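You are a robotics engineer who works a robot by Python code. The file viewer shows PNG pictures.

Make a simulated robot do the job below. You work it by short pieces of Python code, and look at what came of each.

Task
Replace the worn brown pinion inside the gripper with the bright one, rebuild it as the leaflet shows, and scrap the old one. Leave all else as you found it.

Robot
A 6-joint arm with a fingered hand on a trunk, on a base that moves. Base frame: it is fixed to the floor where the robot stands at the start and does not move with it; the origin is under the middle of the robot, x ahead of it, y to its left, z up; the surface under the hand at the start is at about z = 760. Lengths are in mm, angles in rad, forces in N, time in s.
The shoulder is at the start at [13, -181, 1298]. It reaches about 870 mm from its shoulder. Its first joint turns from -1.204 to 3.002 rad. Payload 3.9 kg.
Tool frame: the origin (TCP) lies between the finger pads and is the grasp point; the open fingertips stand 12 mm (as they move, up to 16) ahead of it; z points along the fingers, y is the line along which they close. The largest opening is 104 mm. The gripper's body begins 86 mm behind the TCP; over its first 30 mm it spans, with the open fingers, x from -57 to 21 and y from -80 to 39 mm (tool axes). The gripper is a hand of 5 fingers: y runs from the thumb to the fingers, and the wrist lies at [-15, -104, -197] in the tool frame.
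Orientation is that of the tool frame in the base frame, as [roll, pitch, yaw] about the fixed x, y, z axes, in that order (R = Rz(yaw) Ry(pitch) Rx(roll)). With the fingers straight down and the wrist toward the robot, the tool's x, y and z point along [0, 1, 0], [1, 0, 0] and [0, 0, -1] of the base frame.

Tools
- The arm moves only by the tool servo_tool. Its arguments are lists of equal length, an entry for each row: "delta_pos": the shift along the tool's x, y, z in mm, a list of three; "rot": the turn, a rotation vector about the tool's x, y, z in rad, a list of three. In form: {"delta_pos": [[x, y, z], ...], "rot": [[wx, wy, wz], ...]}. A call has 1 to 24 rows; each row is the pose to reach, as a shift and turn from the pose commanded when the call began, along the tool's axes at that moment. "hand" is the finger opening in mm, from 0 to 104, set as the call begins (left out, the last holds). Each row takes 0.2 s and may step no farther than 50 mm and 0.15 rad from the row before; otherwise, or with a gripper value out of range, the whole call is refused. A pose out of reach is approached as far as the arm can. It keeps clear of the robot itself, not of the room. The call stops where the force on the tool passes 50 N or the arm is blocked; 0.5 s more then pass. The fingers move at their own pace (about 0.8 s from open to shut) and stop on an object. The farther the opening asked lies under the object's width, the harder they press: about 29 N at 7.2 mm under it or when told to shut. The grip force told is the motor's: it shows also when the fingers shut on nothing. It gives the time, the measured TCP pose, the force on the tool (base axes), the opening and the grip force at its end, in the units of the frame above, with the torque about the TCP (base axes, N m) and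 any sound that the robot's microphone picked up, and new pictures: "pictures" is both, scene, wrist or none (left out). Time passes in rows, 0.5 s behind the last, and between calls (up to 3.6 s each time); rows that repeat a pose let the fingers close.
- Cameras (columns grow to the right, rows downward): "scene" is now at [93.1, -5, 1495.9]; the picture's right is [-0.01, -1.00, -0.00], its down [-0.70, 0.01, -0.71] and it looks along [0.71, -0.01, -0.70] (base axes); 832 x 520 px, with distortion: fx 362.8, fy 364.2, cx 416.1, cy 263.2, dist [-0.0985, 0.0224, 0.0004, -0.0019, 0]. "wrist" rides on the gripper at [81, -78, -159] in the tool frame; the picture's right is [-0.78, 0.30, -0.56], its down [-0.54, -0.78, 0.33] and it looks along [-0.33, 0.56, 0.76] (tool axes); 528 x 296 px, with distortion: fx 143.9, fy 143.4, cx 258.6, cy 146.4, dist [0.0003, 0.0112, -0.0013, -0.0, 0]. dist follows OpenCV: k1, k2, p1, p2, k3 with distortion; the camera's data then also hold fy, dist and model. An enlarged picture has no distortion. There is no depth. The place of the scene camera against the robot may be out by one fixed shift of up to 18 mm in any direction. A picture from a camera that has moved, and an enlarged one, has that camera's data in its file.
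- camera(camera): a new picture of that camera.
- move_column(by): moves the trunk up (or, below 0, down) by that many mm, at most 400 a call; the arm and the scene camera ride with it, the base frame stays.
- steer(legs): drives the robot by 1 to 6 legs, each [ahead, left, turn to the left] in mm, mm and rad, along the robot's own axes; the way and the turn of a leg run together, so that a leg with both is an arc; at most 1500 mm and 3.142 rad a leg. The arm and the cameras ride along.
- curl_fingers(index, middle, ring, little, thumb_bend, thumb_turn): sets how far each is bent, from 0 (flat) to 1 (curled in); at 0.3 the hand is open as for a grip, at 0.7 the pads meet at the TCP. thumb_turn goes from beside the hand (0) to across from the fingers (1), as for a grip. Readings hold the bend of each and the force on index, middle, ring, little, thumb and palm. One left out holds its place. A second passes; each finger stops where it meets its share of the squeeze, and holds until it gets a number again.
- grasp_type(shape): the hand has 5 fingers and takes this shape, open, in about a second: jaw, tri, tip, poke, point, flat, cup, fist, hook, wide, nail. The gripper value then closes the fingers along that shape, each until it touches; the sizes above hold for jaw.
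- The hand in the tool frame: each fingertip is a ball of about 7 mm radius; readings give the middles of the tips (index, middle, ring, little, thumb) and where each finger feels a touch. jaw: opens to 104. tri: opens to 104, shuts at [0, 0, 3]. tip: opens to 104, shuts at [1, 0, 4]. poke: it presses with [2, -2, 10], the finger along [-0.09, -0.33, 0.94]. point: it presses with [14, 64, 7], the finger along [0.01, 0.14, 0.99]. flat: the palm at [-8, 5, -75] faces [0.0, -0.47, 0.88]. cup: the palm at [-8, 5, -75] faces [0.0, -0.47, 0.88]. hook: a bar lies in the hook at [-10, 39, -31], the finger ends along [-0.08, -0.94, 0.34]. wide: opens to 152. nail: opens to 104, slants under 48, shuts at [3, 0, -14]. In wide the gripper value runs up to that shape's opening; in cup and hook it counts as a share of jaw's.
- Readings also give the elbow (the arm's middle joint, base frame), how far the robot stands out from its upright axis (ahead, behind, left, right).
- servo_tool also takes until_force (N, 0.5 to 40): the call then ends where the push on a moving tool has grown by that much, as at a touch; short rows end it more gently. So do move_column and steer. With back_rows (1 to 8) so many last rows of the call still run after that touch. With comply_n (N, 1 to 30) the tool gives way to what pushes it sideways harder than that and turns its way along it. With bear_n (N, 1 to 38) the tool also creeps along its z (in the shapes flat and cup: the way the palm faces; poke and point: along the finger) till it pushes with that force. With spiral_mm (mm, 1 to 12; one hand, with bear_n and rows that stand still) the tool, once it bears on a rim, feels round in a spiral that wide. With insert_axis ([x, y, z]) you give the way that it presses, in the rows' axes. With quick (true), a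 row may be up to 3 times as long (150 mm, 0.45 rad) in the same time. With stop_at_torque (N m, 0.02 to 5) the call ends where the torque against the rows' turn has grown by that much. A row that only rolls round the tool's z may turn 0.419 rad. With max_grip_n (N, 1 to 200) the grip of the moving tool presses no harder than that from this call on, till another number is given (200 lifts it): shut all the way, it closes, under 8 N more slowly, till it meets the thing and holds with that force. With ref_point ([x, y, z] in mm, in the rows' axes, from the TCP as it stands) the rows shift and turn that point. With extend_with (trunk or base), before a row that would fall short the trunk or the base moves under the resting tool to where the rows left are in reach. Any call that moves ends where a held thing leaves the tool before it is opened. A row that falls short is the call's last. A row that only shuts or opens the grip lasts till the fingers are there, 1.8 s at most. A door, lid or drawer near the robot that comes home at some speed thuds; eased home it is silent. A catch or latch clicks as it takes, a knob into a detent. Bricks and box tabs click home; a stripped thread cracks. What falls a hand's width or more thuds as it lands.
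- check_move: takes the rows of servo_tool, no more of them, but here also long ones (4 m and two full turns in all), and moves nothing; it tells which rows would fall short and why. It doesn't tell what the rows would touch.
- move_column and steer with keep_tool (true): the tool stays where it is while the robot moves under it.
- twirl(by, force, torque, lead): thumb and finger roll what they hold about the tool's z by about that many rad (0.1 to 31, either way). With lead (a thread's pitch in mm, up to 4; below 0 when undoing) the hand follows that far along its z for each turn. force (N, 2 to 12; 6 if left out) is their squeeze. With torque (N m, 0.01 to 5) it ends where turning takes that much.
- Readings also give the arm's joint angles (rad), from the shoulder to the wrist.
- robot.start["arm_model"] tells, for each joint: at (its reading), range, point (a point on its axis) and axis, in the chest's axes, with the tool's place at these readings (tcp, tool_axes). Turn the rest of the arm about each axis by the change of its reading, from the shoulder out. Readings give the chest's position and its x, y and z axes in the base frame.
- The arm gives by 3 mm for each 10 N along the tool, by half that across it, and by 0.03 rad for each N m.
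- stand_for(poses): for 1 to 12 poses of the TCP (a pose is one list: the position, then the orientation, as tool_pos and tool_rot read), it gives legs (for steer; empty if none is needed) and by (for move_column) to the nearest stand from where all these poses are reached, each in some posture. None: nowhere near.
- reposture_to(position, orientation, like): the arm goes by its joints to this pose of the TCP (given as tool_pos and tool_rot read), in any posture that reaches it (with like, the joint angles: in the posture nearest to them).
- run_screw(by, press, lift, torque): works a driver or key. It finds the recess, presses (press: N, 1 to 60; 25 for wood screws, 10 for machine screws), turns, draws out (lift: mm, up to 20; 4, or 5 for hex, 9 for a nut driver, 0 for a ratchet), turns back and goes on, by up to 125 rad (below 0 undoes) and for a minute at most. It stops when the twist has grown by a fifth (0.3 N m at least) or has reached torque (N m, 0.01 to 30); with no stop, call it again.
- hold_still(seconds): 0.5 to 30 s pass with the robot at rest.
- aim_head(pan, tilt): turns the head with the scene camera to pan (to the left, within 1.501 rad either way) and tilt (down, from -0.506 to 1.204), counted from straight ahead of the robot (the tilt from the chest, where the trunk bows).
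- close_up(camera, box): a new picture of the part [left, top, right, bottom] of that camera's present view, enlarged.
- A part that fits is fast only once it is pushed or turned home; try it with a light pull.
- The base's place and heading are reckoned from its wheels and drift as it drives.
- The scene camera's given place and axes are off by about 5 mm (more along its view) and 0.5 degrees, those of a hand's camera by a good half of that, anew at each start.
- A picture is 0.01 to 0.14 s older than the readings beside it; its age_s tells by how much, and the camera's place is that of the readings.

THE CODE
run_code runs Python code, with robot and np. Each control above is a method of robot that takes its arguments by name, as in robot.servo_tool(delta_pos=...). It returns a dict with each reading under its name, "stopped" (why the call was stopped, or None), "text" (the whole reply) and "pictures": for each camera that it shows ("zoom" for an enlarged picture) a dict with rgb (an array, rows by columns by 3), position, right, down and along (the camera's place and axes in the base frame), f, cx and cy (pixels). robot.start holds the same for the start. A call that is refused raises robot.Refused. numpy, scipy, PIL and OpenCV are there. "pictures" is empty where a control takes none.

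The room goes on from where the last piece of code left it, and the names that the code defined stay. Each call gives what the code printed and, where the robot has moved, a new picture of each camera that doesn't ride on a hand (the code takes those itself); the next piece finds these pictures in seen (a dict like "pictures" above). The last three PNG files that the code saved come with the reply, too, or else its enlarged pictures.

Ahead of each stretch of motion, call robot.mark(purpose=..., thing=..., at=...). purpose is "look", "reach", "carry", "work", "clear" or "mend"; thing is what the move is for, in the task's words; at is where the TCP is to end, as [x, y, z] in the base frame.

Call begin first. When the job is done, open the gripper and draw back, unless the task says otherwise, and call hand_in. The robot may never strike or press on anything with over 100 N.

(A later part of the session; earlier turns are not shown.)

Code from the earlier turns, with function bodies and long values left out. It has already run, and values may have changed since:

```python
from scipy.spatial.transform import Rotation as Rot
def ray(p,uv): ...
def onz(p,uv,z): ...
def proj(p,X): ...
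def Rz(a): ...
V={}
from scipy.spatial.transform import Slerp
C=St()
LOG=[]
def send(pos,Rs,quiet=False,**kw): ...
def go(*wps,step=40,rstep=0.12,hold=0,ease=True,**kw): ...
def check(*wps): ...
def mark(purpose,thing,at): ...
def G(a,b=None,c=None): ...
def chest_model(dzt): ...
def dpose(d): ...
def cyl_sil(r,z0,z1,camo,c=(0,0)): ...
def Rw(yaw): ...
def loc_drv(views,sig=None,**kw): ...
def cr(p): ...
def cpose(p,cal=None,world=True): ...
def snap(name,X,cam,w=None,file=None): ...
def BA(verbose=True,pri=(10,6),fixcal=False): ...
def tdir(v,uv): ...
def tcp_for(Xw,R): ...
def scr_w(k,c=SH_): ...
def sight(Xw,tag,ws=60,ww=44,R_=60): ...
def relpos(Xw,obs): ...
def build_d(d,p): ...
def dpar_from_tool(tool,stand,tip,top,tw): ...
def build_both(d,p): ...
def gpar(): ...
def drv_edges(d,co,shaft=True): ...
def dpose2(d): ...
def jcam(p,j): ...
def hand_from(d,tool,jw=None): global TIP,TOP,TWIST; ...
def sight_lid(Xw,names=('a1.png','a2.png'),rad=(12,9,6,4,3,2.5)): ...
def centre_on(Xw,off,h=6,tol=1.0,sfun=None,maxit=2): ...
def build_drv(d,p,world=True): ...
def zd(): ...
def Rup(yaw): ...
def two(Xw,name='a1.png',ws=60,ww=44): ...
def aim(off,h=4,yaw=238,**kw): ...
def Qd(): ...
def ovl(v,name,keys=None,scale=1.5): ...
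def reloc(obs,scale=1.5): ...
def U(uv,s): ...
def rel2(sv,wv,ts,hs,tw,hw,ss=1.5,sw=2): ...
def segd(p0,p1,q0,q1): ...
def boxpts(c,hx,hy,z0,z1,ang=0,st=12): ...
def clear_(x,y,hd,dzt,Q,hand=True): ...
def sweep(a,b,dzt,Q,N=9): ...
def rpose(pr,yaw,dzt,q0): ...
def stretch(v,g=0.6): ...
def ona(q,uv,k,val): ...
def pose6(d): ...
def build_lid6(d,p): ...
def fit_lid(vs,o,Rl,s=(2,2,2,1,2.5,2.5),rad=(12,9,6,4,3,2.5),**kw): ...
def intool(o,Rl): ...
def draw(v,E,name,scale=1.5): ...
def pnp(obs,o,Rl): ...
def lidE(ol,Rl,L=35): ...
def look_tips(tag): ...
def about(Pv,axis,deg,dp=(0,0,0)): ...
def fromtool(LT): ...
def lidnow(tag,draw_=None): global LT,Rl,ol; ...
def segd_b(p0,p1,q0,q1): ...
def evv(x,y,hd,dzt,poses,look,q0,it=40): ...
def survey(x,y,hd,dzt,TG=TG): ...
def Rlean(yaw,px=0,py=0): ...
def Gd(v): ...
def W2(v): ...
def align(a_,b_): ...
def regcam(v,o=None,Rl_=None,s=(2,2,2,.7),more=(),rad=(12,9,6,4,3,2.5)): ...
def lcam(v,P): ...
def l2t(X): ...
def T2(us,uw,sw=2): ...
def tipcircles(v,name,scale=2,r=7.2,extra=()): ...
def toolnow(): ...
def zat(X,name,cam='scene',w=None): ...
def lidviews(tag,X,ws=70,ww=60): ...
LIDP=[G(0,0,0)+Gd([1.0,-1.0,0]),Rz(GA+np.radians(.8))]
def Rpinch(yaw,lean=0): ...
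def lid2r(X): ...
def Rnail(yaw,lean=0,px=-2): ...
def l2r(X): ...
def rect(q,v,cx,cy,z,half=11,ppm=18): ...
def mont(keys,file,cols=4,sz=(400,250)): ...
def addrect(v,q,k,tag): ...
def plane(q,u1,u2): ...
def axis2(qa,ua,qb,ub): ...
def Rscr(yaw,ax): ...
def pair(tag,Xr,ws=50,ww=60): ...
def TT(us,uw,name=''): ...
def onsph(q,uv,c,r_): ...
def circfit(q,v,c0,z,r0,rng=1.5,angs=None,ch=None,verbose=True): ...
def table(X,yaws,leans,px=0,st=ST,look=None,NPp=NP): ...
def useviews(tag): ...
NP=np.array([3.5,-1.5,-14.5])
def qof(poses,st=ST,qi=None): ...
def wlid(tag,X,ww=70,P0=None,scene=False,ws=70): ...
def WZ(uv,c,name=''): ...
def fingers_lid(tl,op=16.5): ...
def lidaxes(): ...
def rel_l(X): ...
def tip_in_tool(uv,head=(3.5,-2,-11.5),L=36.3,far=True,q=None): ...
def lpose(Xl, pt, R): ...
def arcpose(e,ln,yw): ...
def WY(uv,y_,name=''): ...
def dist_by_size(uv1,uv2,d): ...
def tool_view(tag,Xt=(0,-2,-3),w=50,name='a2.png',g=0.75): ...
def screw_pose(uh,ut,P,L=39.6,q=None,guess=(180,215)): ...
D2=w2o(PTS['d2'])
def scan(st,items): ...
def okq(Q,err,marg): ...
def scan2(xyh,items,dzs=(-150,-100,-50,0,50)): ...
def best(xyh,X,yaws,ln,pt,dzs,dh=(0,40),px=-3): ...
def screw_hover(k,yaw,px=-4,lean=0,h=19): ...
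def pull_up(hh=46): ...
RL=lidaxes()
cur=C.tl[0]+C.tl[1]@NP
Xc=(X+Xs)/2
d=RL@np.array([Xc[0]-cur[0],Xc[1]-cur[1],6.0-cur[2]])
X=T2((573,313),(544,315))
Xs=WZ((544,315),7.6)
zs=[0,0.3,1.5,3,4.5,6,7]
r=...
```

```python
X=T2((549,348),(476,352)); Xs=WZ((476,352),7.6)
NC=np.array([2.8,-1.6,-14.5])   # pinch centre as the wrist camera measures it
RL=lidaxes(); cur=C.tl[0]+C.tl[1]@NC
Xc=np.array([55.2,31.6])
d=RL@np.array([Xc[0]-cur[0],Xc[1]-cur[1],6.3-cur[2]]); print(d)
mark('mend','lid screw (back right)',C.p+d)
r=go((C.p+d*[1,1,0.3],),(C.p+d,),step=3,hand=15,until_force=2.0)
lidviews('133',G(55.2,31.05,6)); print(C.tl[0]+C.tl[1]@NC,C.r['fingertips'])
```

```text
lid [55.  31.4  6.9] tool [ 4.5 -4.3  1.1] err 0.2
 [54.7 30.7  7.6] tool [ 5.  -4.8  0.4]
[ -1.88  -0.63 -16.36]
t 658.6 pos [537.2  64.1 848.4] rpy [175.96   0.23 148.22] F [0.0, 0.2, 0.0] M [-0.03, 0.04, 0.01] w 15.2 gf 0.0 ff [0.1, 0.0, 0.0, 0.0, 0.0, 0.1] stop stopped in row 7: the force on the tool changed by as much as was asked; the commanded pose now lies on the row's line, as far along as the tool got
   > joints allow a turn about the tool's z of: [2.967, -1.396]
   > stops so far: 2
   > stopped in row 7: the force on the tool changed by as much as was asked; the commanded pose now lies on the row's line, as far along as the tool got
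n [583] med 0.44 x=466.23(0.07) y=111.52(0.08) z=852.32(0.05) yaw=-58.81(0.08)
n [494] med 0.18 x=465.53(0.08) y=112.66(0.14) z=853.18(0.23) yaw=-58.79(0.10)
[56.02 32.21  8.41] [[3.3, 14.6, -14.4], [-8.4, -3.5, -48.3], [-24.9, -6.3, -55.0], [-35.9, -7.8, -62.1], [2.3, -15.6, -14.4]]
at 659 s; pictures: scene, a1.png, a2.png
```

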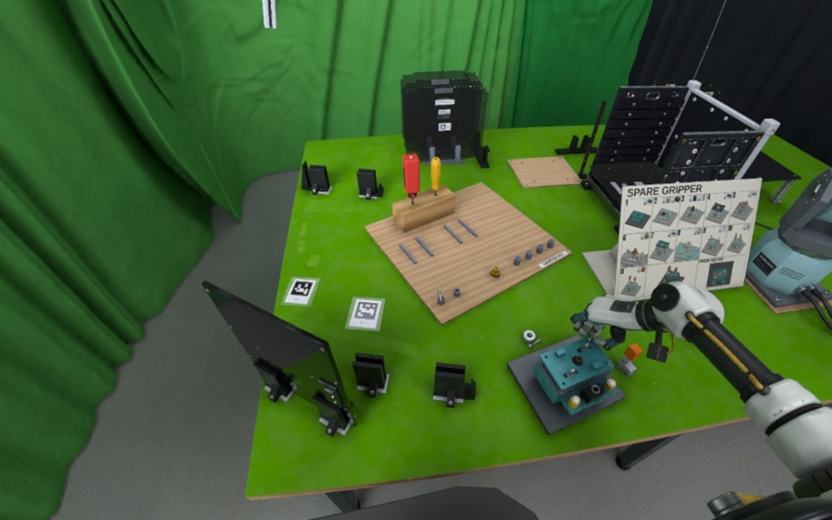

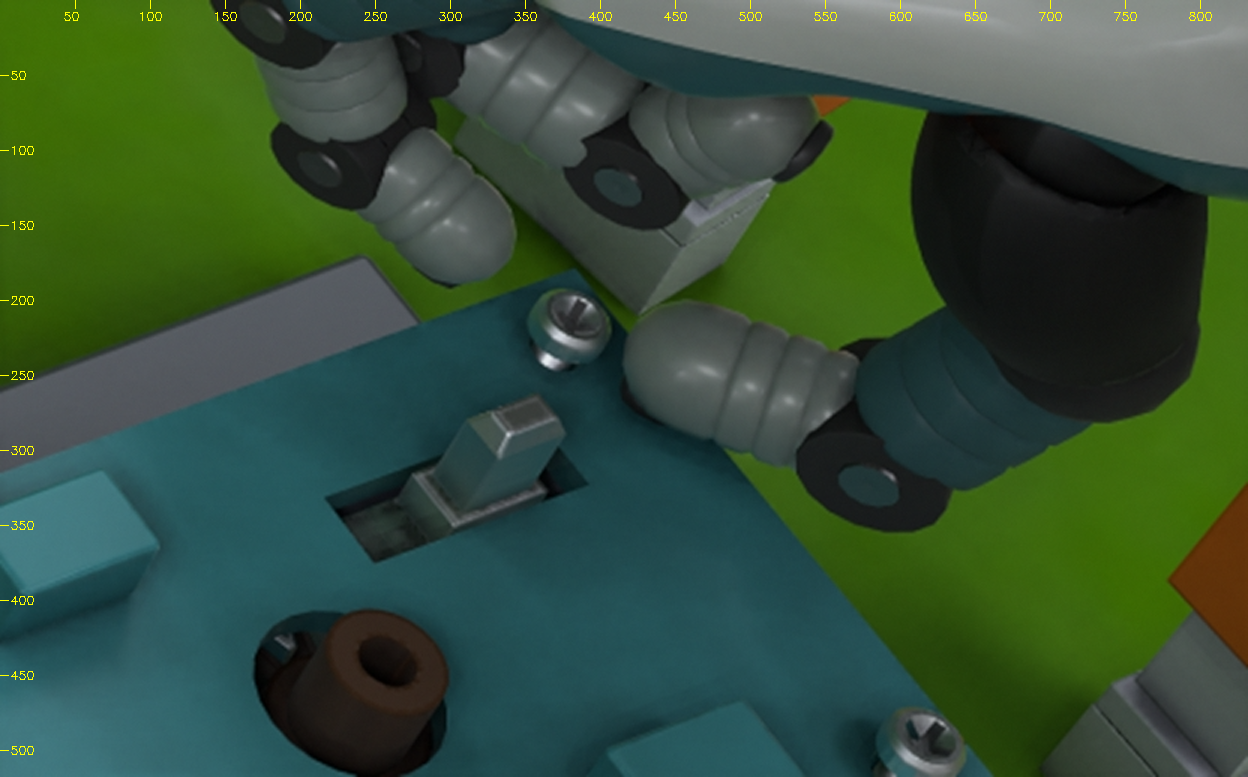

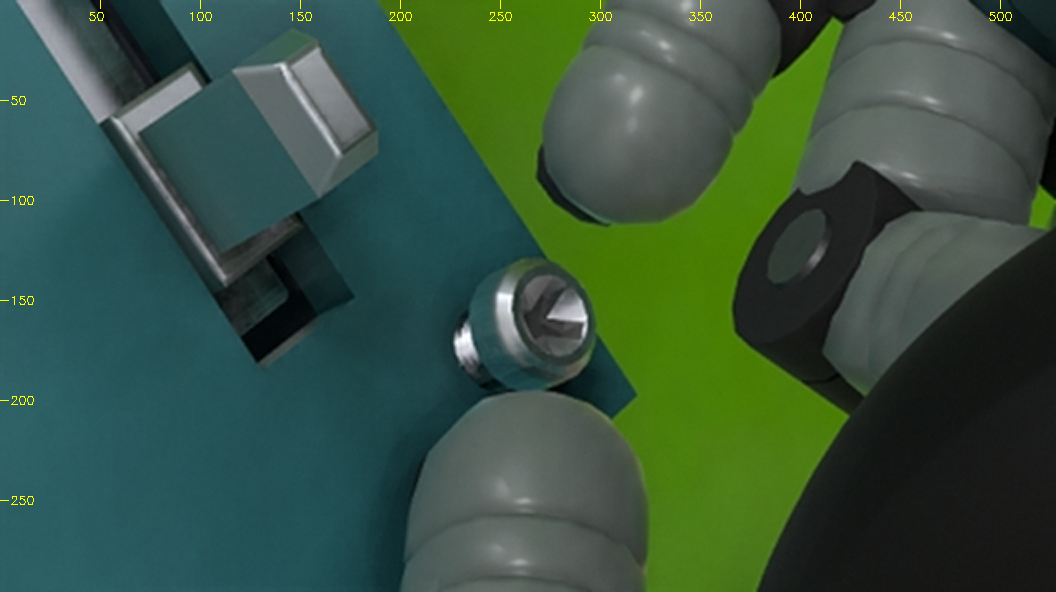

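```python
X=T2((573,313),(554,315)); hx=l2t((X[0],X[1],7.0)); print(hx)
r=go((C.p+C.R@[hx[0]-2.9,hx[1]+1.6,1.4],),hold=3,hand=0,max_grip_n=9,bear_n=1.2)
print(C.r['fingertips'][0],C.r['fingertips'][4])
mark('work','lid screw (back right)',C.p)
Pv=C.p+C.R@np.array([3.5,-1.5,-12.])
ws=[about(Pv,[0,0,1.],a_,dp=(0,0,z_)) for a_,z_ in ((5,.5),(12,.8),(19,1.1),(26,1.4),(33,1.7),(39,2.0),(42,2.2))]
r=send([w_[0] for w_ in ws],[w_[1] for w_ in ws])
lidviews('134',G(55.2,31.05,6)); print(C.tl[0]+C.tl[1]@NC,C.r['fingertips'])
```

```text
lid [55.2 31.8  7.1] tool [  3.7  -1.7 -13.2] err 0.3
[  3.72  -1.68 -13.1 ]
t 659.9 pos [536.8  65.  846.6] rpy [175.96   0.23 148.22] F [1.3, -1.0, 0.7] M [0.03, 0.01, 0.04] w 4.2 gf 8.9 ff [6.0, 0.1, 0.1, 0.0, 5.8, 0.0] stop None
   > mean force: [0.57, -0.29, 1.76]
   > touch: [[3.9, 1.2, -14.0], -, -, -, [2.9, -6.4, -15.1]]
   > joints allow a turn about the tool's z of: [2.967, -1.396]
   > stops so far: 2
[4.3, 7.0, -14.4] [3.8, -12.2, -16.3]
t 661.8 pos [535.4  67.4 849.1] rpy [ 175.96    0.46 -169.88] F [-0.4, -0.5, -0.1] M [0.02, 0.01, -0.03] w 3.0 gf 9.2 ff [8.6, 0.1, 0.0, 0.1, 9.1, 0.0] stop None
   > touch: [[2.8, 2.3, -11.2], -, -, -, [3.4, -6.3, -12.1]]
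   > joints allow a turn about the tool's z of: [3.665, -1.047]
   > stops so far: 2
n [572] med 0.46 x=466.10(0.07) y=111.59(0.08) z=852.32(0.05) yaw=-58.76(0.08)
n [567] med 0.17 x=465.43(0.08) y=113.39(0.17) z=853.13(0.26) yaw=-58.79(0.11)
[54.87 31.67  9.27] [[4.3, 7.0, -14.4], [-9.9, -2.6, -57.3], [-25.0, -4.4, -64.9], [-36.2, -5.7, -70.3], [2.6, -10.5, -16.4]]
at 662 s; pictures: scene, a1.png, a2.png
```

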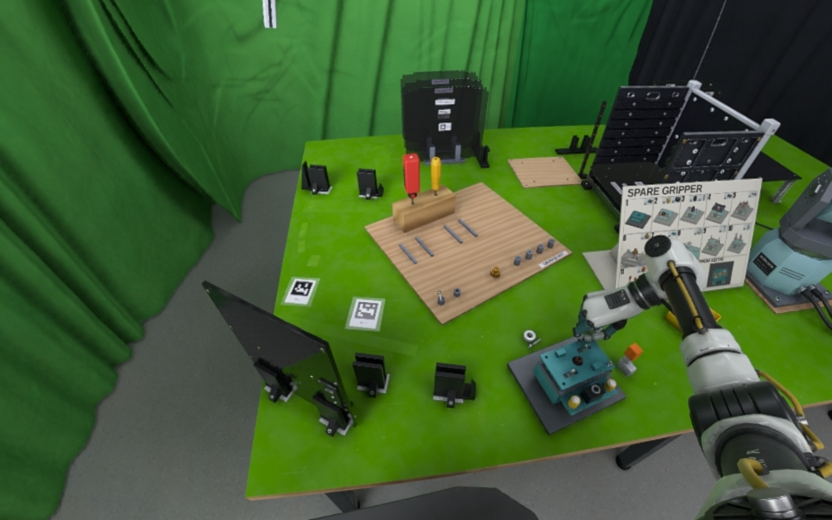

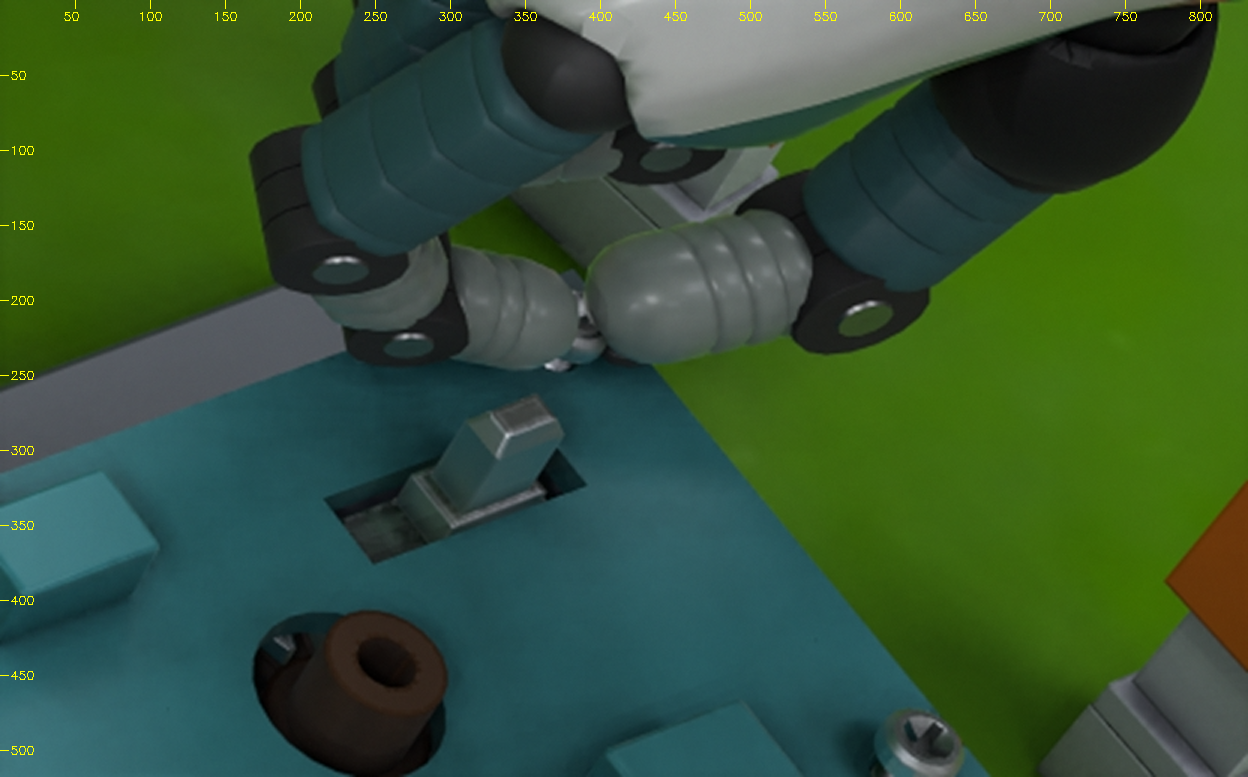

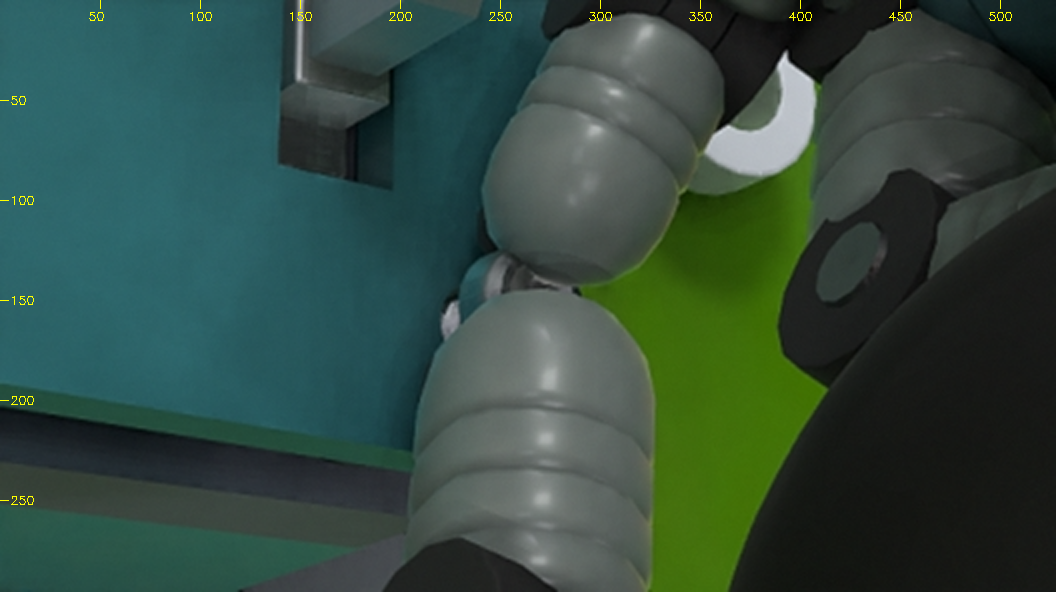

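```python
r=send([C.p+[0,0,z] for z in (2,4,5,5)],[C.R]*4,hand=0,max_grip_n=6)
lidviews('135',G(55.2,31.05,8)); print(C.tl[0]+C.tl[1]@NC,C.r['fingertips'])
```

```text
t 662.7 pos [535.1  68.2 852.7] rpy [ 176.07    0.4  -169.82] F [1.1, -0.2, -0.7] M [0.0, 0.01, 0.02] w 3.3 gf 4.6 ff [5.2, 0.1, 0.1, 0.0, 5.1, 0.1] stop None
   > touch: [[3.6, 1.7, -11.1], -, -, -, [2.7, -6.9, -11.5]]
   > joints allow a turn about the tool's z of: [3.665, -0.524]
   > stops so far: 2
n [577] med 0.45 x=466.24(0.07) y=111.63(0.08) z=852.32(0.05) yaw=-58.77(0.08)
n [569] med 0.18 x=465.75(0.08) y=113.16(0.17) z=853.38(0.26) yaw=-58.79(0.11)
[54.72 32.12 14.08] [[3.6, 6.9, -14.6], [-8.9, -3.2, -56.9], [-25.4, -4.9, -64.2], [-36.4, -6.1, -69.1], [2.6, -10.5, -16.4]]
at 663 s; pictures: scene, a1.png, a2.png
```

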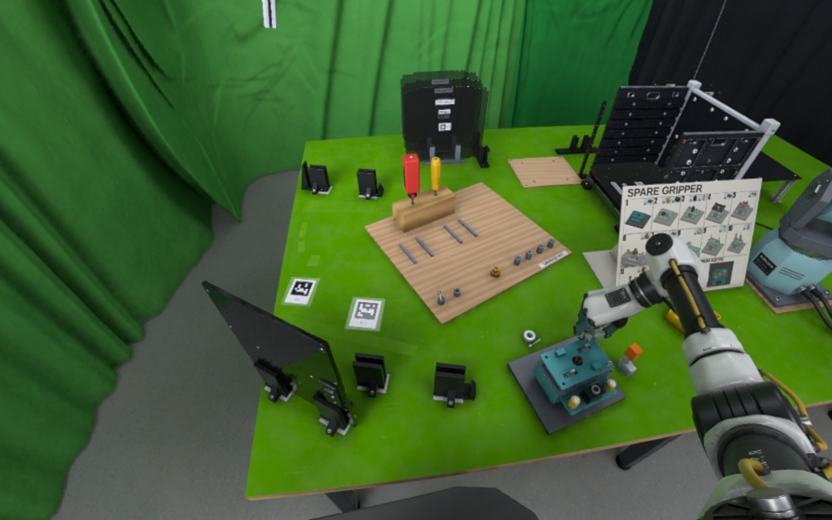

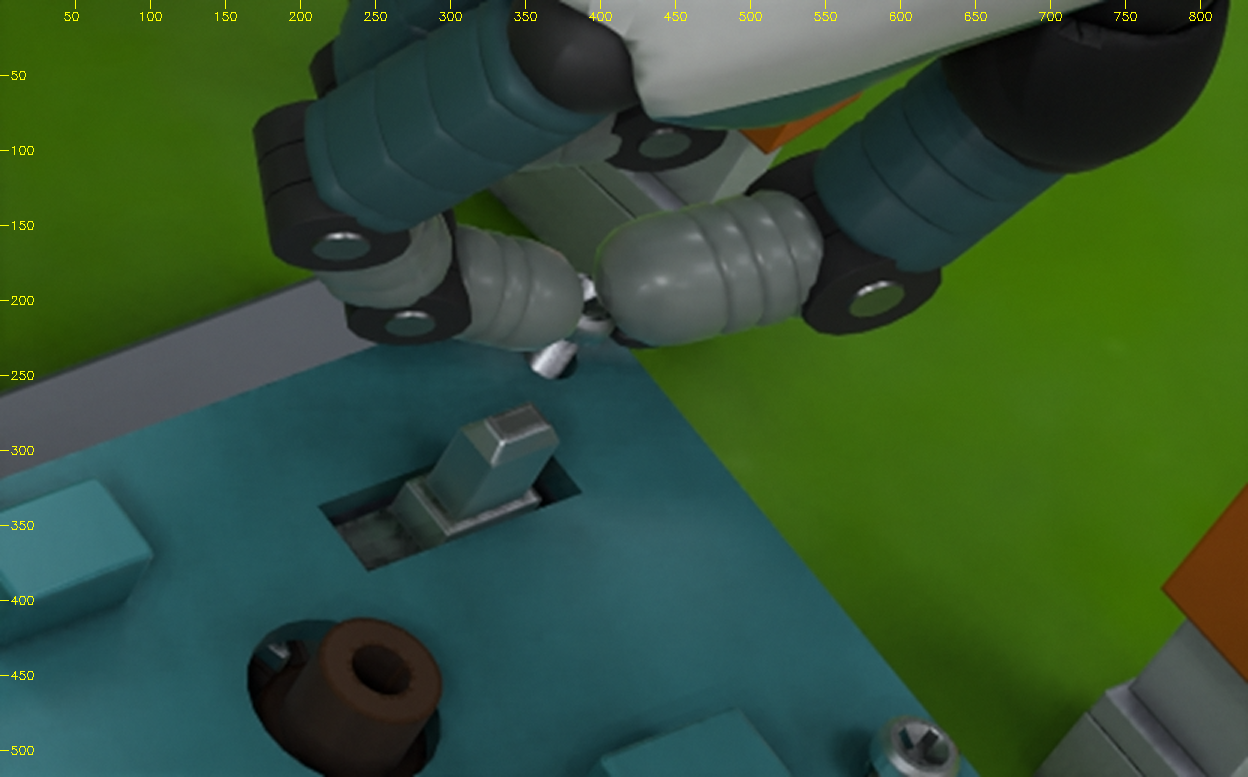

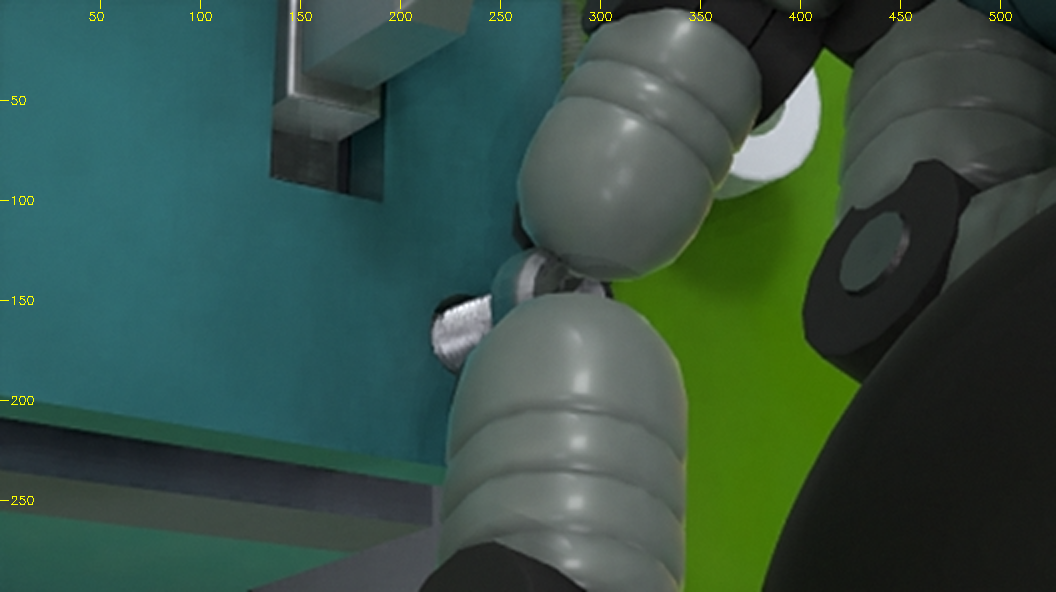

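```python
mark('carry','lid screw (back right)',C.p+[0,0,38])
r=go((C.p+[0,0,38],),step=7,hand=0,max_grip_n=4)
lidviews('136',G(55.2,31.05,28),ws=90,ww=80); print(C.r['fingertips'])
```

```text
t 664.4 pos [536.9  67.8 891.5] rpy [ 176.07    0.52 -169.82] F [-0.2, -0.2, -0.5] M [-0.02, 0.04, 0.02] w 1.9 gf 3.7 ff [3.8, 0.0, 0.1, 0.0, 5.2, 0.1] stop None
   > touch: [[3.0, 1.7, -10.9], -, -, -, [3.3, -6.8, -11.6]]
   > joints allow a turn about the tool's z of: [3.316, -0.349]
   > stops so far: 2
n [612] med 0.50 x=466.24(0.07) y=111.65(0.08) z=852.32(0.05) yaw=-58.78(0.08)
n [621] med 0.19 x=465.76(0.09) y=113.18(0.19) z=852.60(0.33) yaw=-58.87(0.12)
[[3.3, 5.8, -12.9], [-9.1, -2.8, -55.7], [-24.7, -5.2, -62.6], [-36.4, -6.1, -69.1], [2.8, -11.2, -15.6]]
at 664 s; pictures: scene, a1.png, a2.png
```

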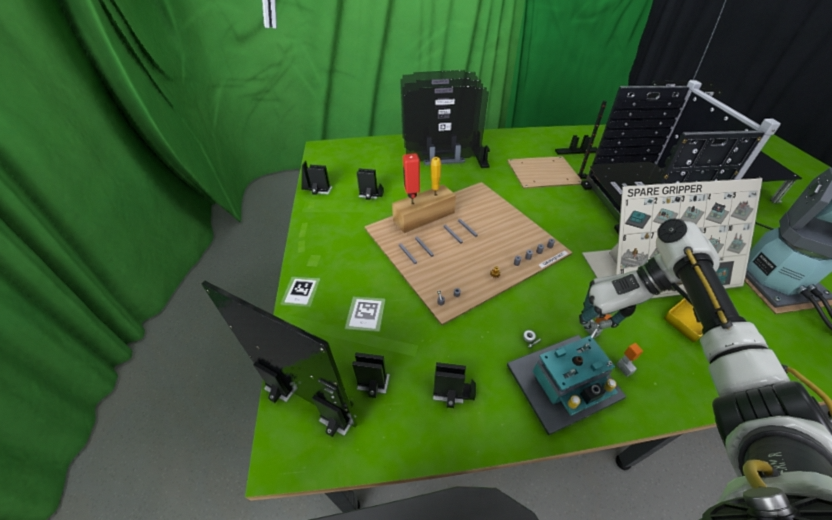

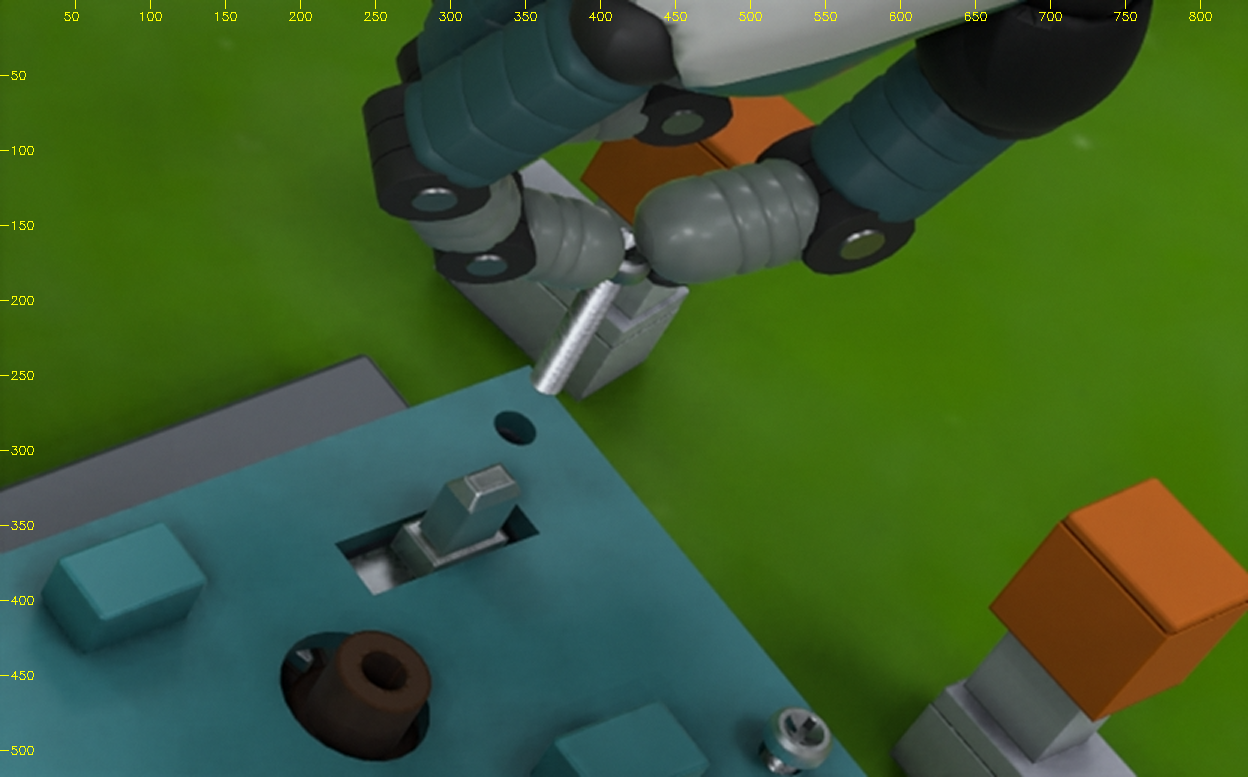

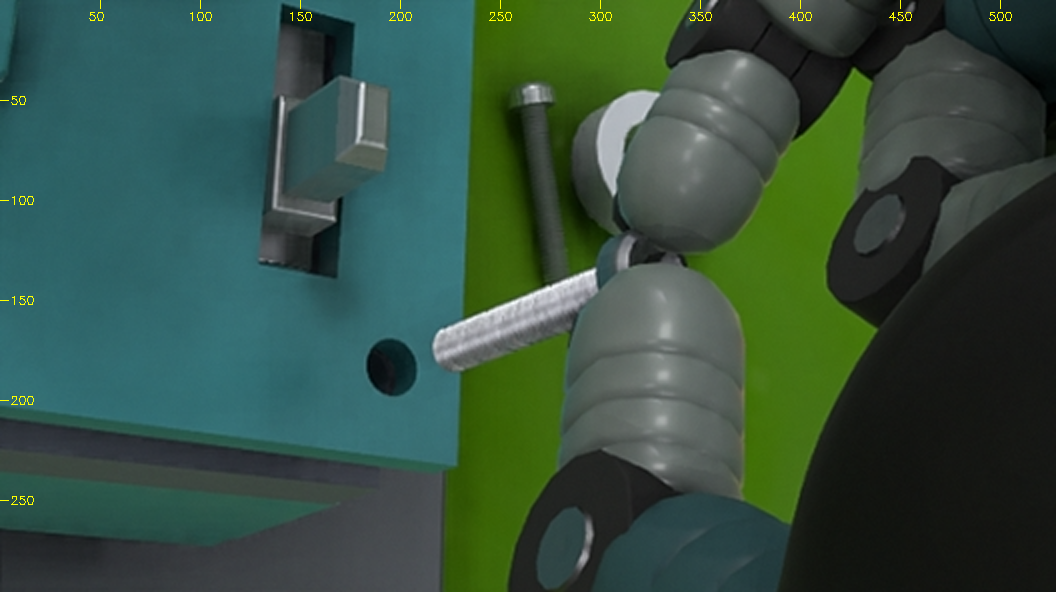

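```python
Xt=T2((546,382),(448,349))
dl=axis2(C.qs,(U((546,382),1.5),U((602,292),1.5)),C.qw,(U((448,349),2),U((590,293),2)))
STIP=l2t(Xt); SAX=dl@C.tl[1]; print(SAX,STIP-35*SAX)
RS=Rscr(130,SAX)@Rot.from_rotvec([0,np.radians(5),0]).as_matrix()
tgt=D2+[0,0,12]-RS@STIP
Rm=Slerp([0,1],Rot.from_matrix([C.R,RS]))([0.15,0.65,0.97]).as_matrix()
p1=C.p+(tgt-C.p)*[0.12,0.08,0]+[0,0,4]; p2=C.p+(tgt-C.p)*[0.55,0.55,0.3]; p3=tgt+[-8,-16,18]
t=check((p1,Rm[0]),(p2,Rm[1]),(p3,Rm[2]),(tgt,RS),(tgt-[0,0,26],RS))
if 'every row' in t:
    mark('carry','lid screw (back right)',tgt)
    r=go((p1,Rm[0]),(p2,Rm[1]),(p3,Rm[2]),(tgt,RS),step=28,rstep=0.12)
    pair('137',D2+[0,0,10],ws=70,ww=70); print(C.p,C.tl[0],C.r['fingertips'])
```

```text
lid [56.1 31.3 12.4] tool [ 4.3 -5.5 25.1] err 0.1
[ 0.03 -0.06  1.  ] [ 3.34 -3.33 -9.79]
every row is in reach
t 668.4 pos [688.6 352.4 819. ] rpy [176.01  -3.44 128.51] F [0.4, -0.3, -0.2] M [-0.01, -0.02, -0.01] w 1.3 gf 4.3 ff [4.0, 0.0, 0.0, 0.1, 4.1, 0.1] stop None
   > touch: [[3.1, 1.2, -7.8], -, -, -, [4.3, -5.8, -9.0]]
   > joints allow a turn about the tool's z of: [1.396, -0.349]
   > stops so far: 2
[688.59 352.66 821.3 ] [689.88 350.97 817.43] [[3.7, 4.7, -13.0], [-9.1, -2.8, -55.7], [-24.5, -4.5, -61.2], [-36.4, -6.1, -69.1], [2.2, -10.8, -14.6]]
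at 668 s; pictures: scene, a1.png, a2.png
```

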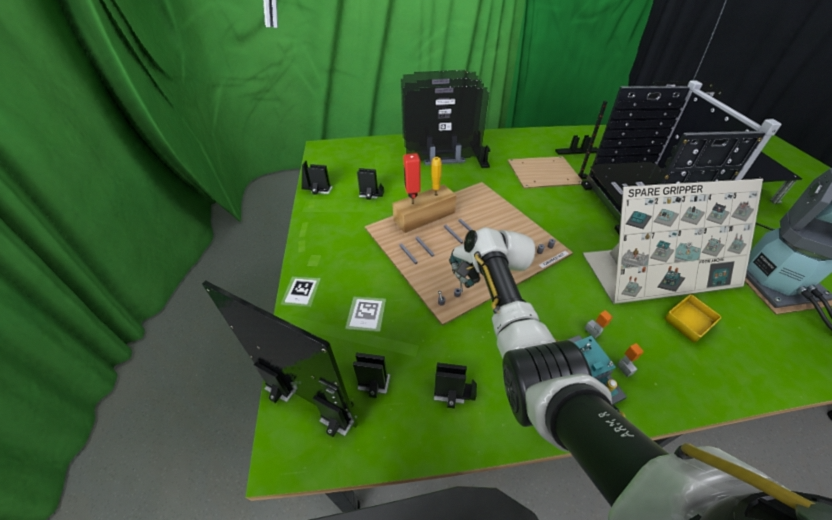

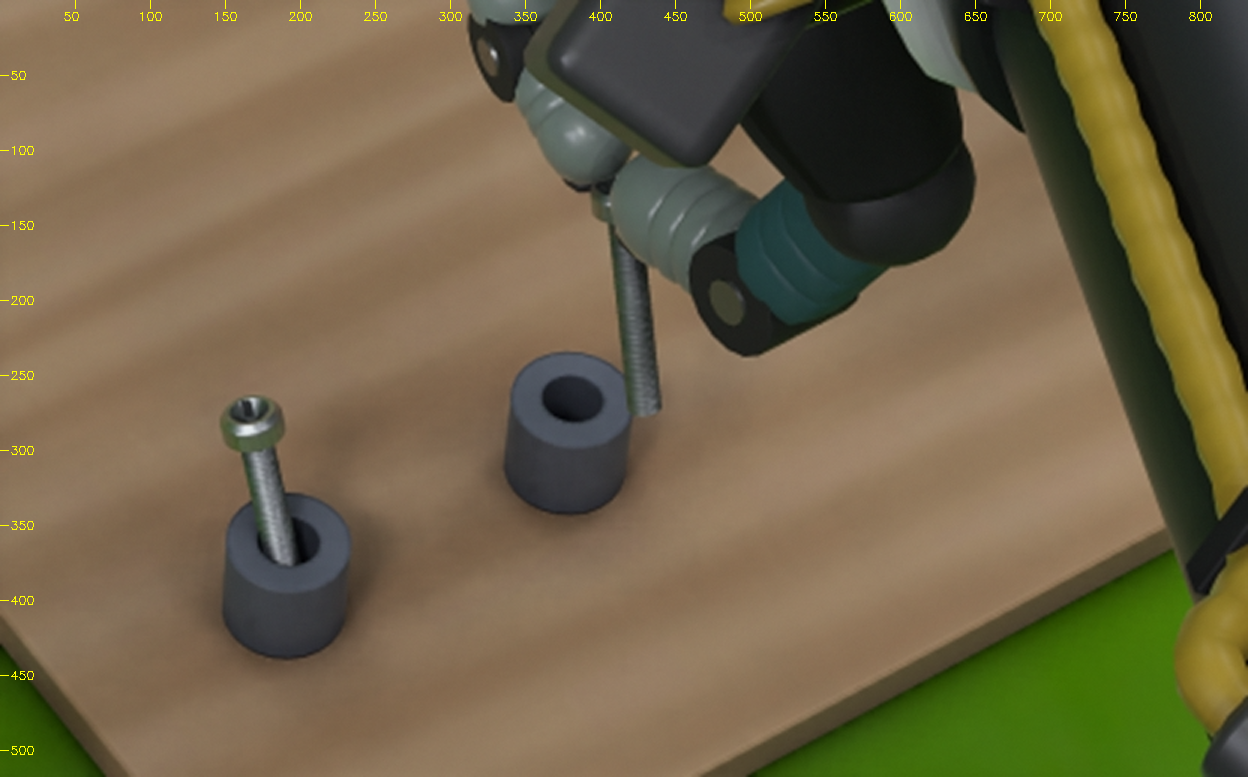

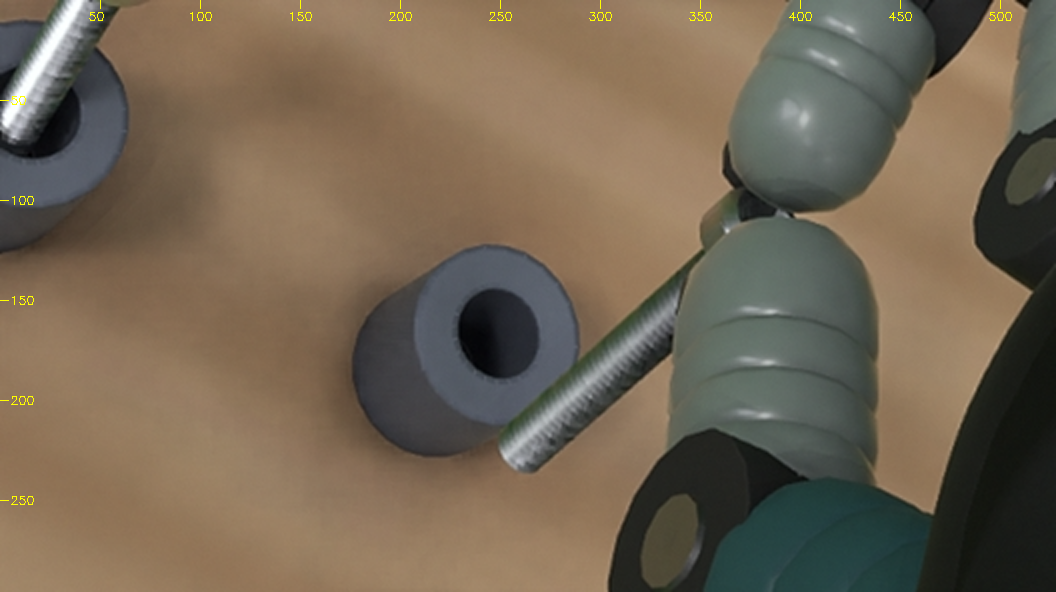

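```python
ch=C.tl[0]+C.tl[1]@np.array([3.3,-2.6,-7.6])
Hs=[]
for q,uv,uh in ((C.qs,U((647,405),1.5),U((573,398),1.5)),(C.qw,U((521,451),2),U((499,333),2))):
    X=onsph(q,uv,ch,36.5); H=onz(q,uh,784.2); print(X.round(1),l2t(X).round(1),H.round(1),(H-X).round(1)); Hs.append((X,H))
Xh=TT((573,398),(499,333),'hole'); Xt=TT((647,405),(521,451),'tip')
dl=axis2(C.qs,(U((647,405),1.5),U((627,255),1.5)),C.qw,(U((521,451),2),U((660,318),2))); print(dl,dl@C.tl[1])
o,v1=ray(C.qw,U((519,413),2)); o,v2=ray(C.qw,U((556,452),2)); print(5/np.arccos(v1@v2),np.linalg.norm(Hs[1][0]-o))
print(proj(C.qw,ch)*2)
```

```text
[677.9 344.4 790. ] [  0.7 -15.4  26.5] [682.3 355.  784.2] [ 4.5 10.6 -5.8]
[675.9 343.  790.8] [  0.9 -17.7  25.5] [683.1 353.6 784.2] [ 7.2 10.6 -6.6]
hole [684.7 354.3 781.3] tool [ 3.7 -4.4 36.2] err 0.7
tip [673.1 343.9 795.8] tool [  3.6 -19.   20.6] err 0.6
[-0.2  -0.2  -0.96] [-0.09 -0.35  0.93]
211.0299043014889 210.33696783127073
[745.35 227.2 ]
at 668 s; pictures: none, as the robot has not moved
```

```python
STIP=np.array([1.2,-17.4,25.4]); SAX=STIP-np.array([3.3,-2.6,-7.6]); SAX/=np.linalg.norm(SAX)
Rfull=Rscr(130,SAX); RS=Slerp([0,1],Rot.from_matrix([C.R,Rfull]))(0.85).as_matrix()
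tipc=C.p+C.R@STIP; tn=C.tl[0]+C.tl[1]@STIP
tgt=tipc+(np.array([683.1,353.6,788.5])-tn)-RS@STIP
t=check((tgt,RS),(tgt-[0,0,16],RS))
r=go((tgt,RS),step=8,rstep=0.13,max_grip_n=3)
pair('138',D2+[0,0,10],ws=70,ww=70); print(C.p,C.tl[0],C.r['fingertips'])
```

```text
every row is in reach
t 669.6 pos [689.2 357.5 822.4] rpy [159.    -3.27 128.86] F [-0.7, -0.2, 0.2] M [0.01, -0.03, 0.02] w 1.9 gf 3.3 ff [2.5, 0.0, 0.1, 0.0, 2.9, 0.1] stop None
   > touch: [[3.2, 0.9, -9.5], -, -, -, [3.5, -6.1, -8.8]]
   > joints allow a turn about the tool's z of: [1.92, -0.524]
   > stops so far: 2
[689.   357.39 822.32] [690.03 357.95 821.07] [[3.8, 5.8, -14.6], [-8.4, -4.1, -54.3], [-24.2, -6.3, -61.2], [-37.2, -7.5, -66.7], [2.2, -10.8, -14.6]]
at 670 s; pictures: scene, a1.png, a2.png
```

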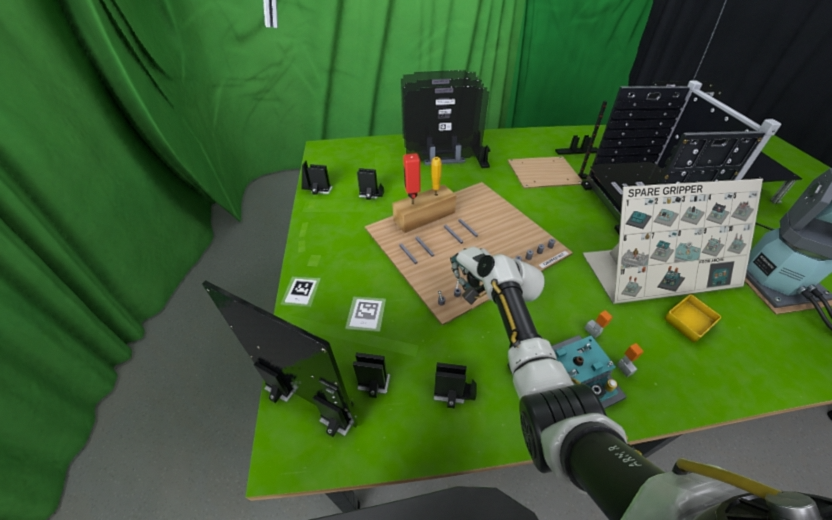

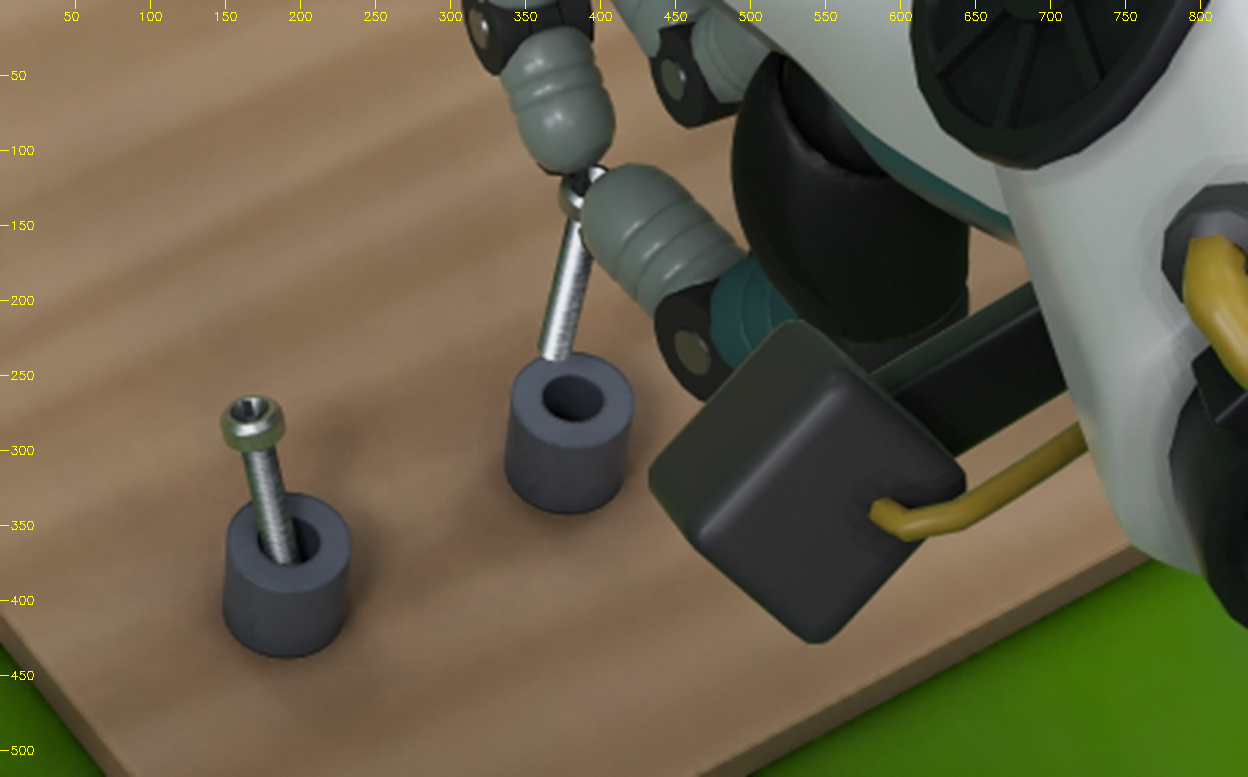

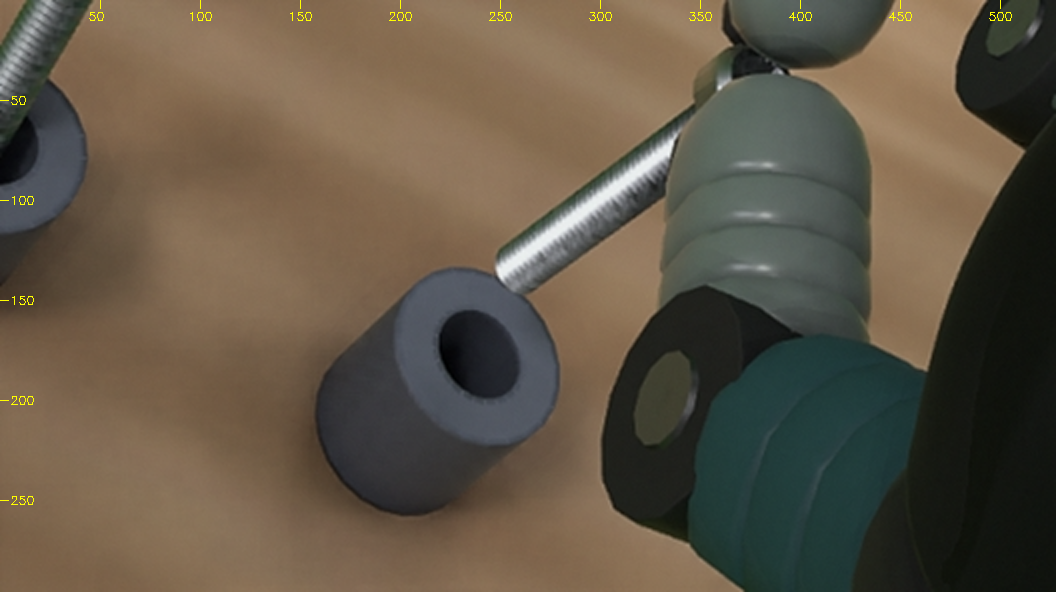

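```python
ch=C.tl[0]+C.tl[1]@np.array([3.3,-2.6,-7.8])
for q,uv,uh in ((C.qs,U((555,350),1.5),U((573,398),1.5)),(C.qw,U((516,270),2),U((479,353),2))):
    X=onsph(q,uv,ch,36.5); H=onz(q,uh,784.2); print(X.round(1),l2t(X).round(1),H.round(1),(H-X).round(1))
Xh=TT((573,398),(479,353),'hole'); Xt=TT((555,350),(516,270),'tip'); print(Xh-Xt)
```

```text
[685.  358.4 791.1] [  1.7 -14.1  26.8] [682.3 355.  784.2] [-2.7 -3.4 -6.9]
[685.5 358.5 791.2] [  1.5 -13.7  26.9] [682.4 354.5 784.2] [-3.1 -4.  -7. ]
hole [685.9 355.  780. ] tool [ -2.1 -19.4  36.5] err 0.1
tip [684.4 358.3 792.2] tool [  2.2 -14.3  25.6] err 0.2
[  1.55  -3.33 -12.17]
at 670 s; pictures: none, as the robot has not moved
```

```python
p1=C.p+[-2.7,-3.7,-2.5]; tgt=C.p+[-2.7,-3.7,-21]
r=go((p1,),(tgt,),step=4.5,until_force=2.5)
pair('139',D2+[0,0,10],ws=70,ww=70); print(C.p,C.tl[0],C.r['fingertips'])
```

```text
t 671.3 pos [686.4 354.3 813.1] rpy [159.05  -3.21 128.74] F [-0.5, 1.3, 0.7] M [0.02, 0.0, 0.03] w 1.4 gf 3.1 ff [2.3, 0.1, 0.1, 0.1, 2.2, 0.0] stop stopped in row 6: the force on the tool changed by as much as was asked; the commanded pose now lies on the row's line, as far along as the tool got
   > touch: [[4.0, 1.2, -9.0], -, -, -, [4.3, -6.5, -9.1]]
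   > joints allow a turn about the tool's z of: [1.92, -0.524]
   > stops so far: 2
   > stopped in row 6: the force on the tool changed by as much as was asked; the commanded pose now lies on the row's line, as far along as the tool got
[686.4 354.3 813.1] [688.3  356.14 811.34] [[3.8, 5.8, -14.6], [-8.4, -4.1, -54.3], [-24.2, -6.3, -61.2], [-35.7, -7.4, -67.5], [1.8, -11.1, -15.6]]
at 671 s; pictures: scene, a1.png, a2.png
```

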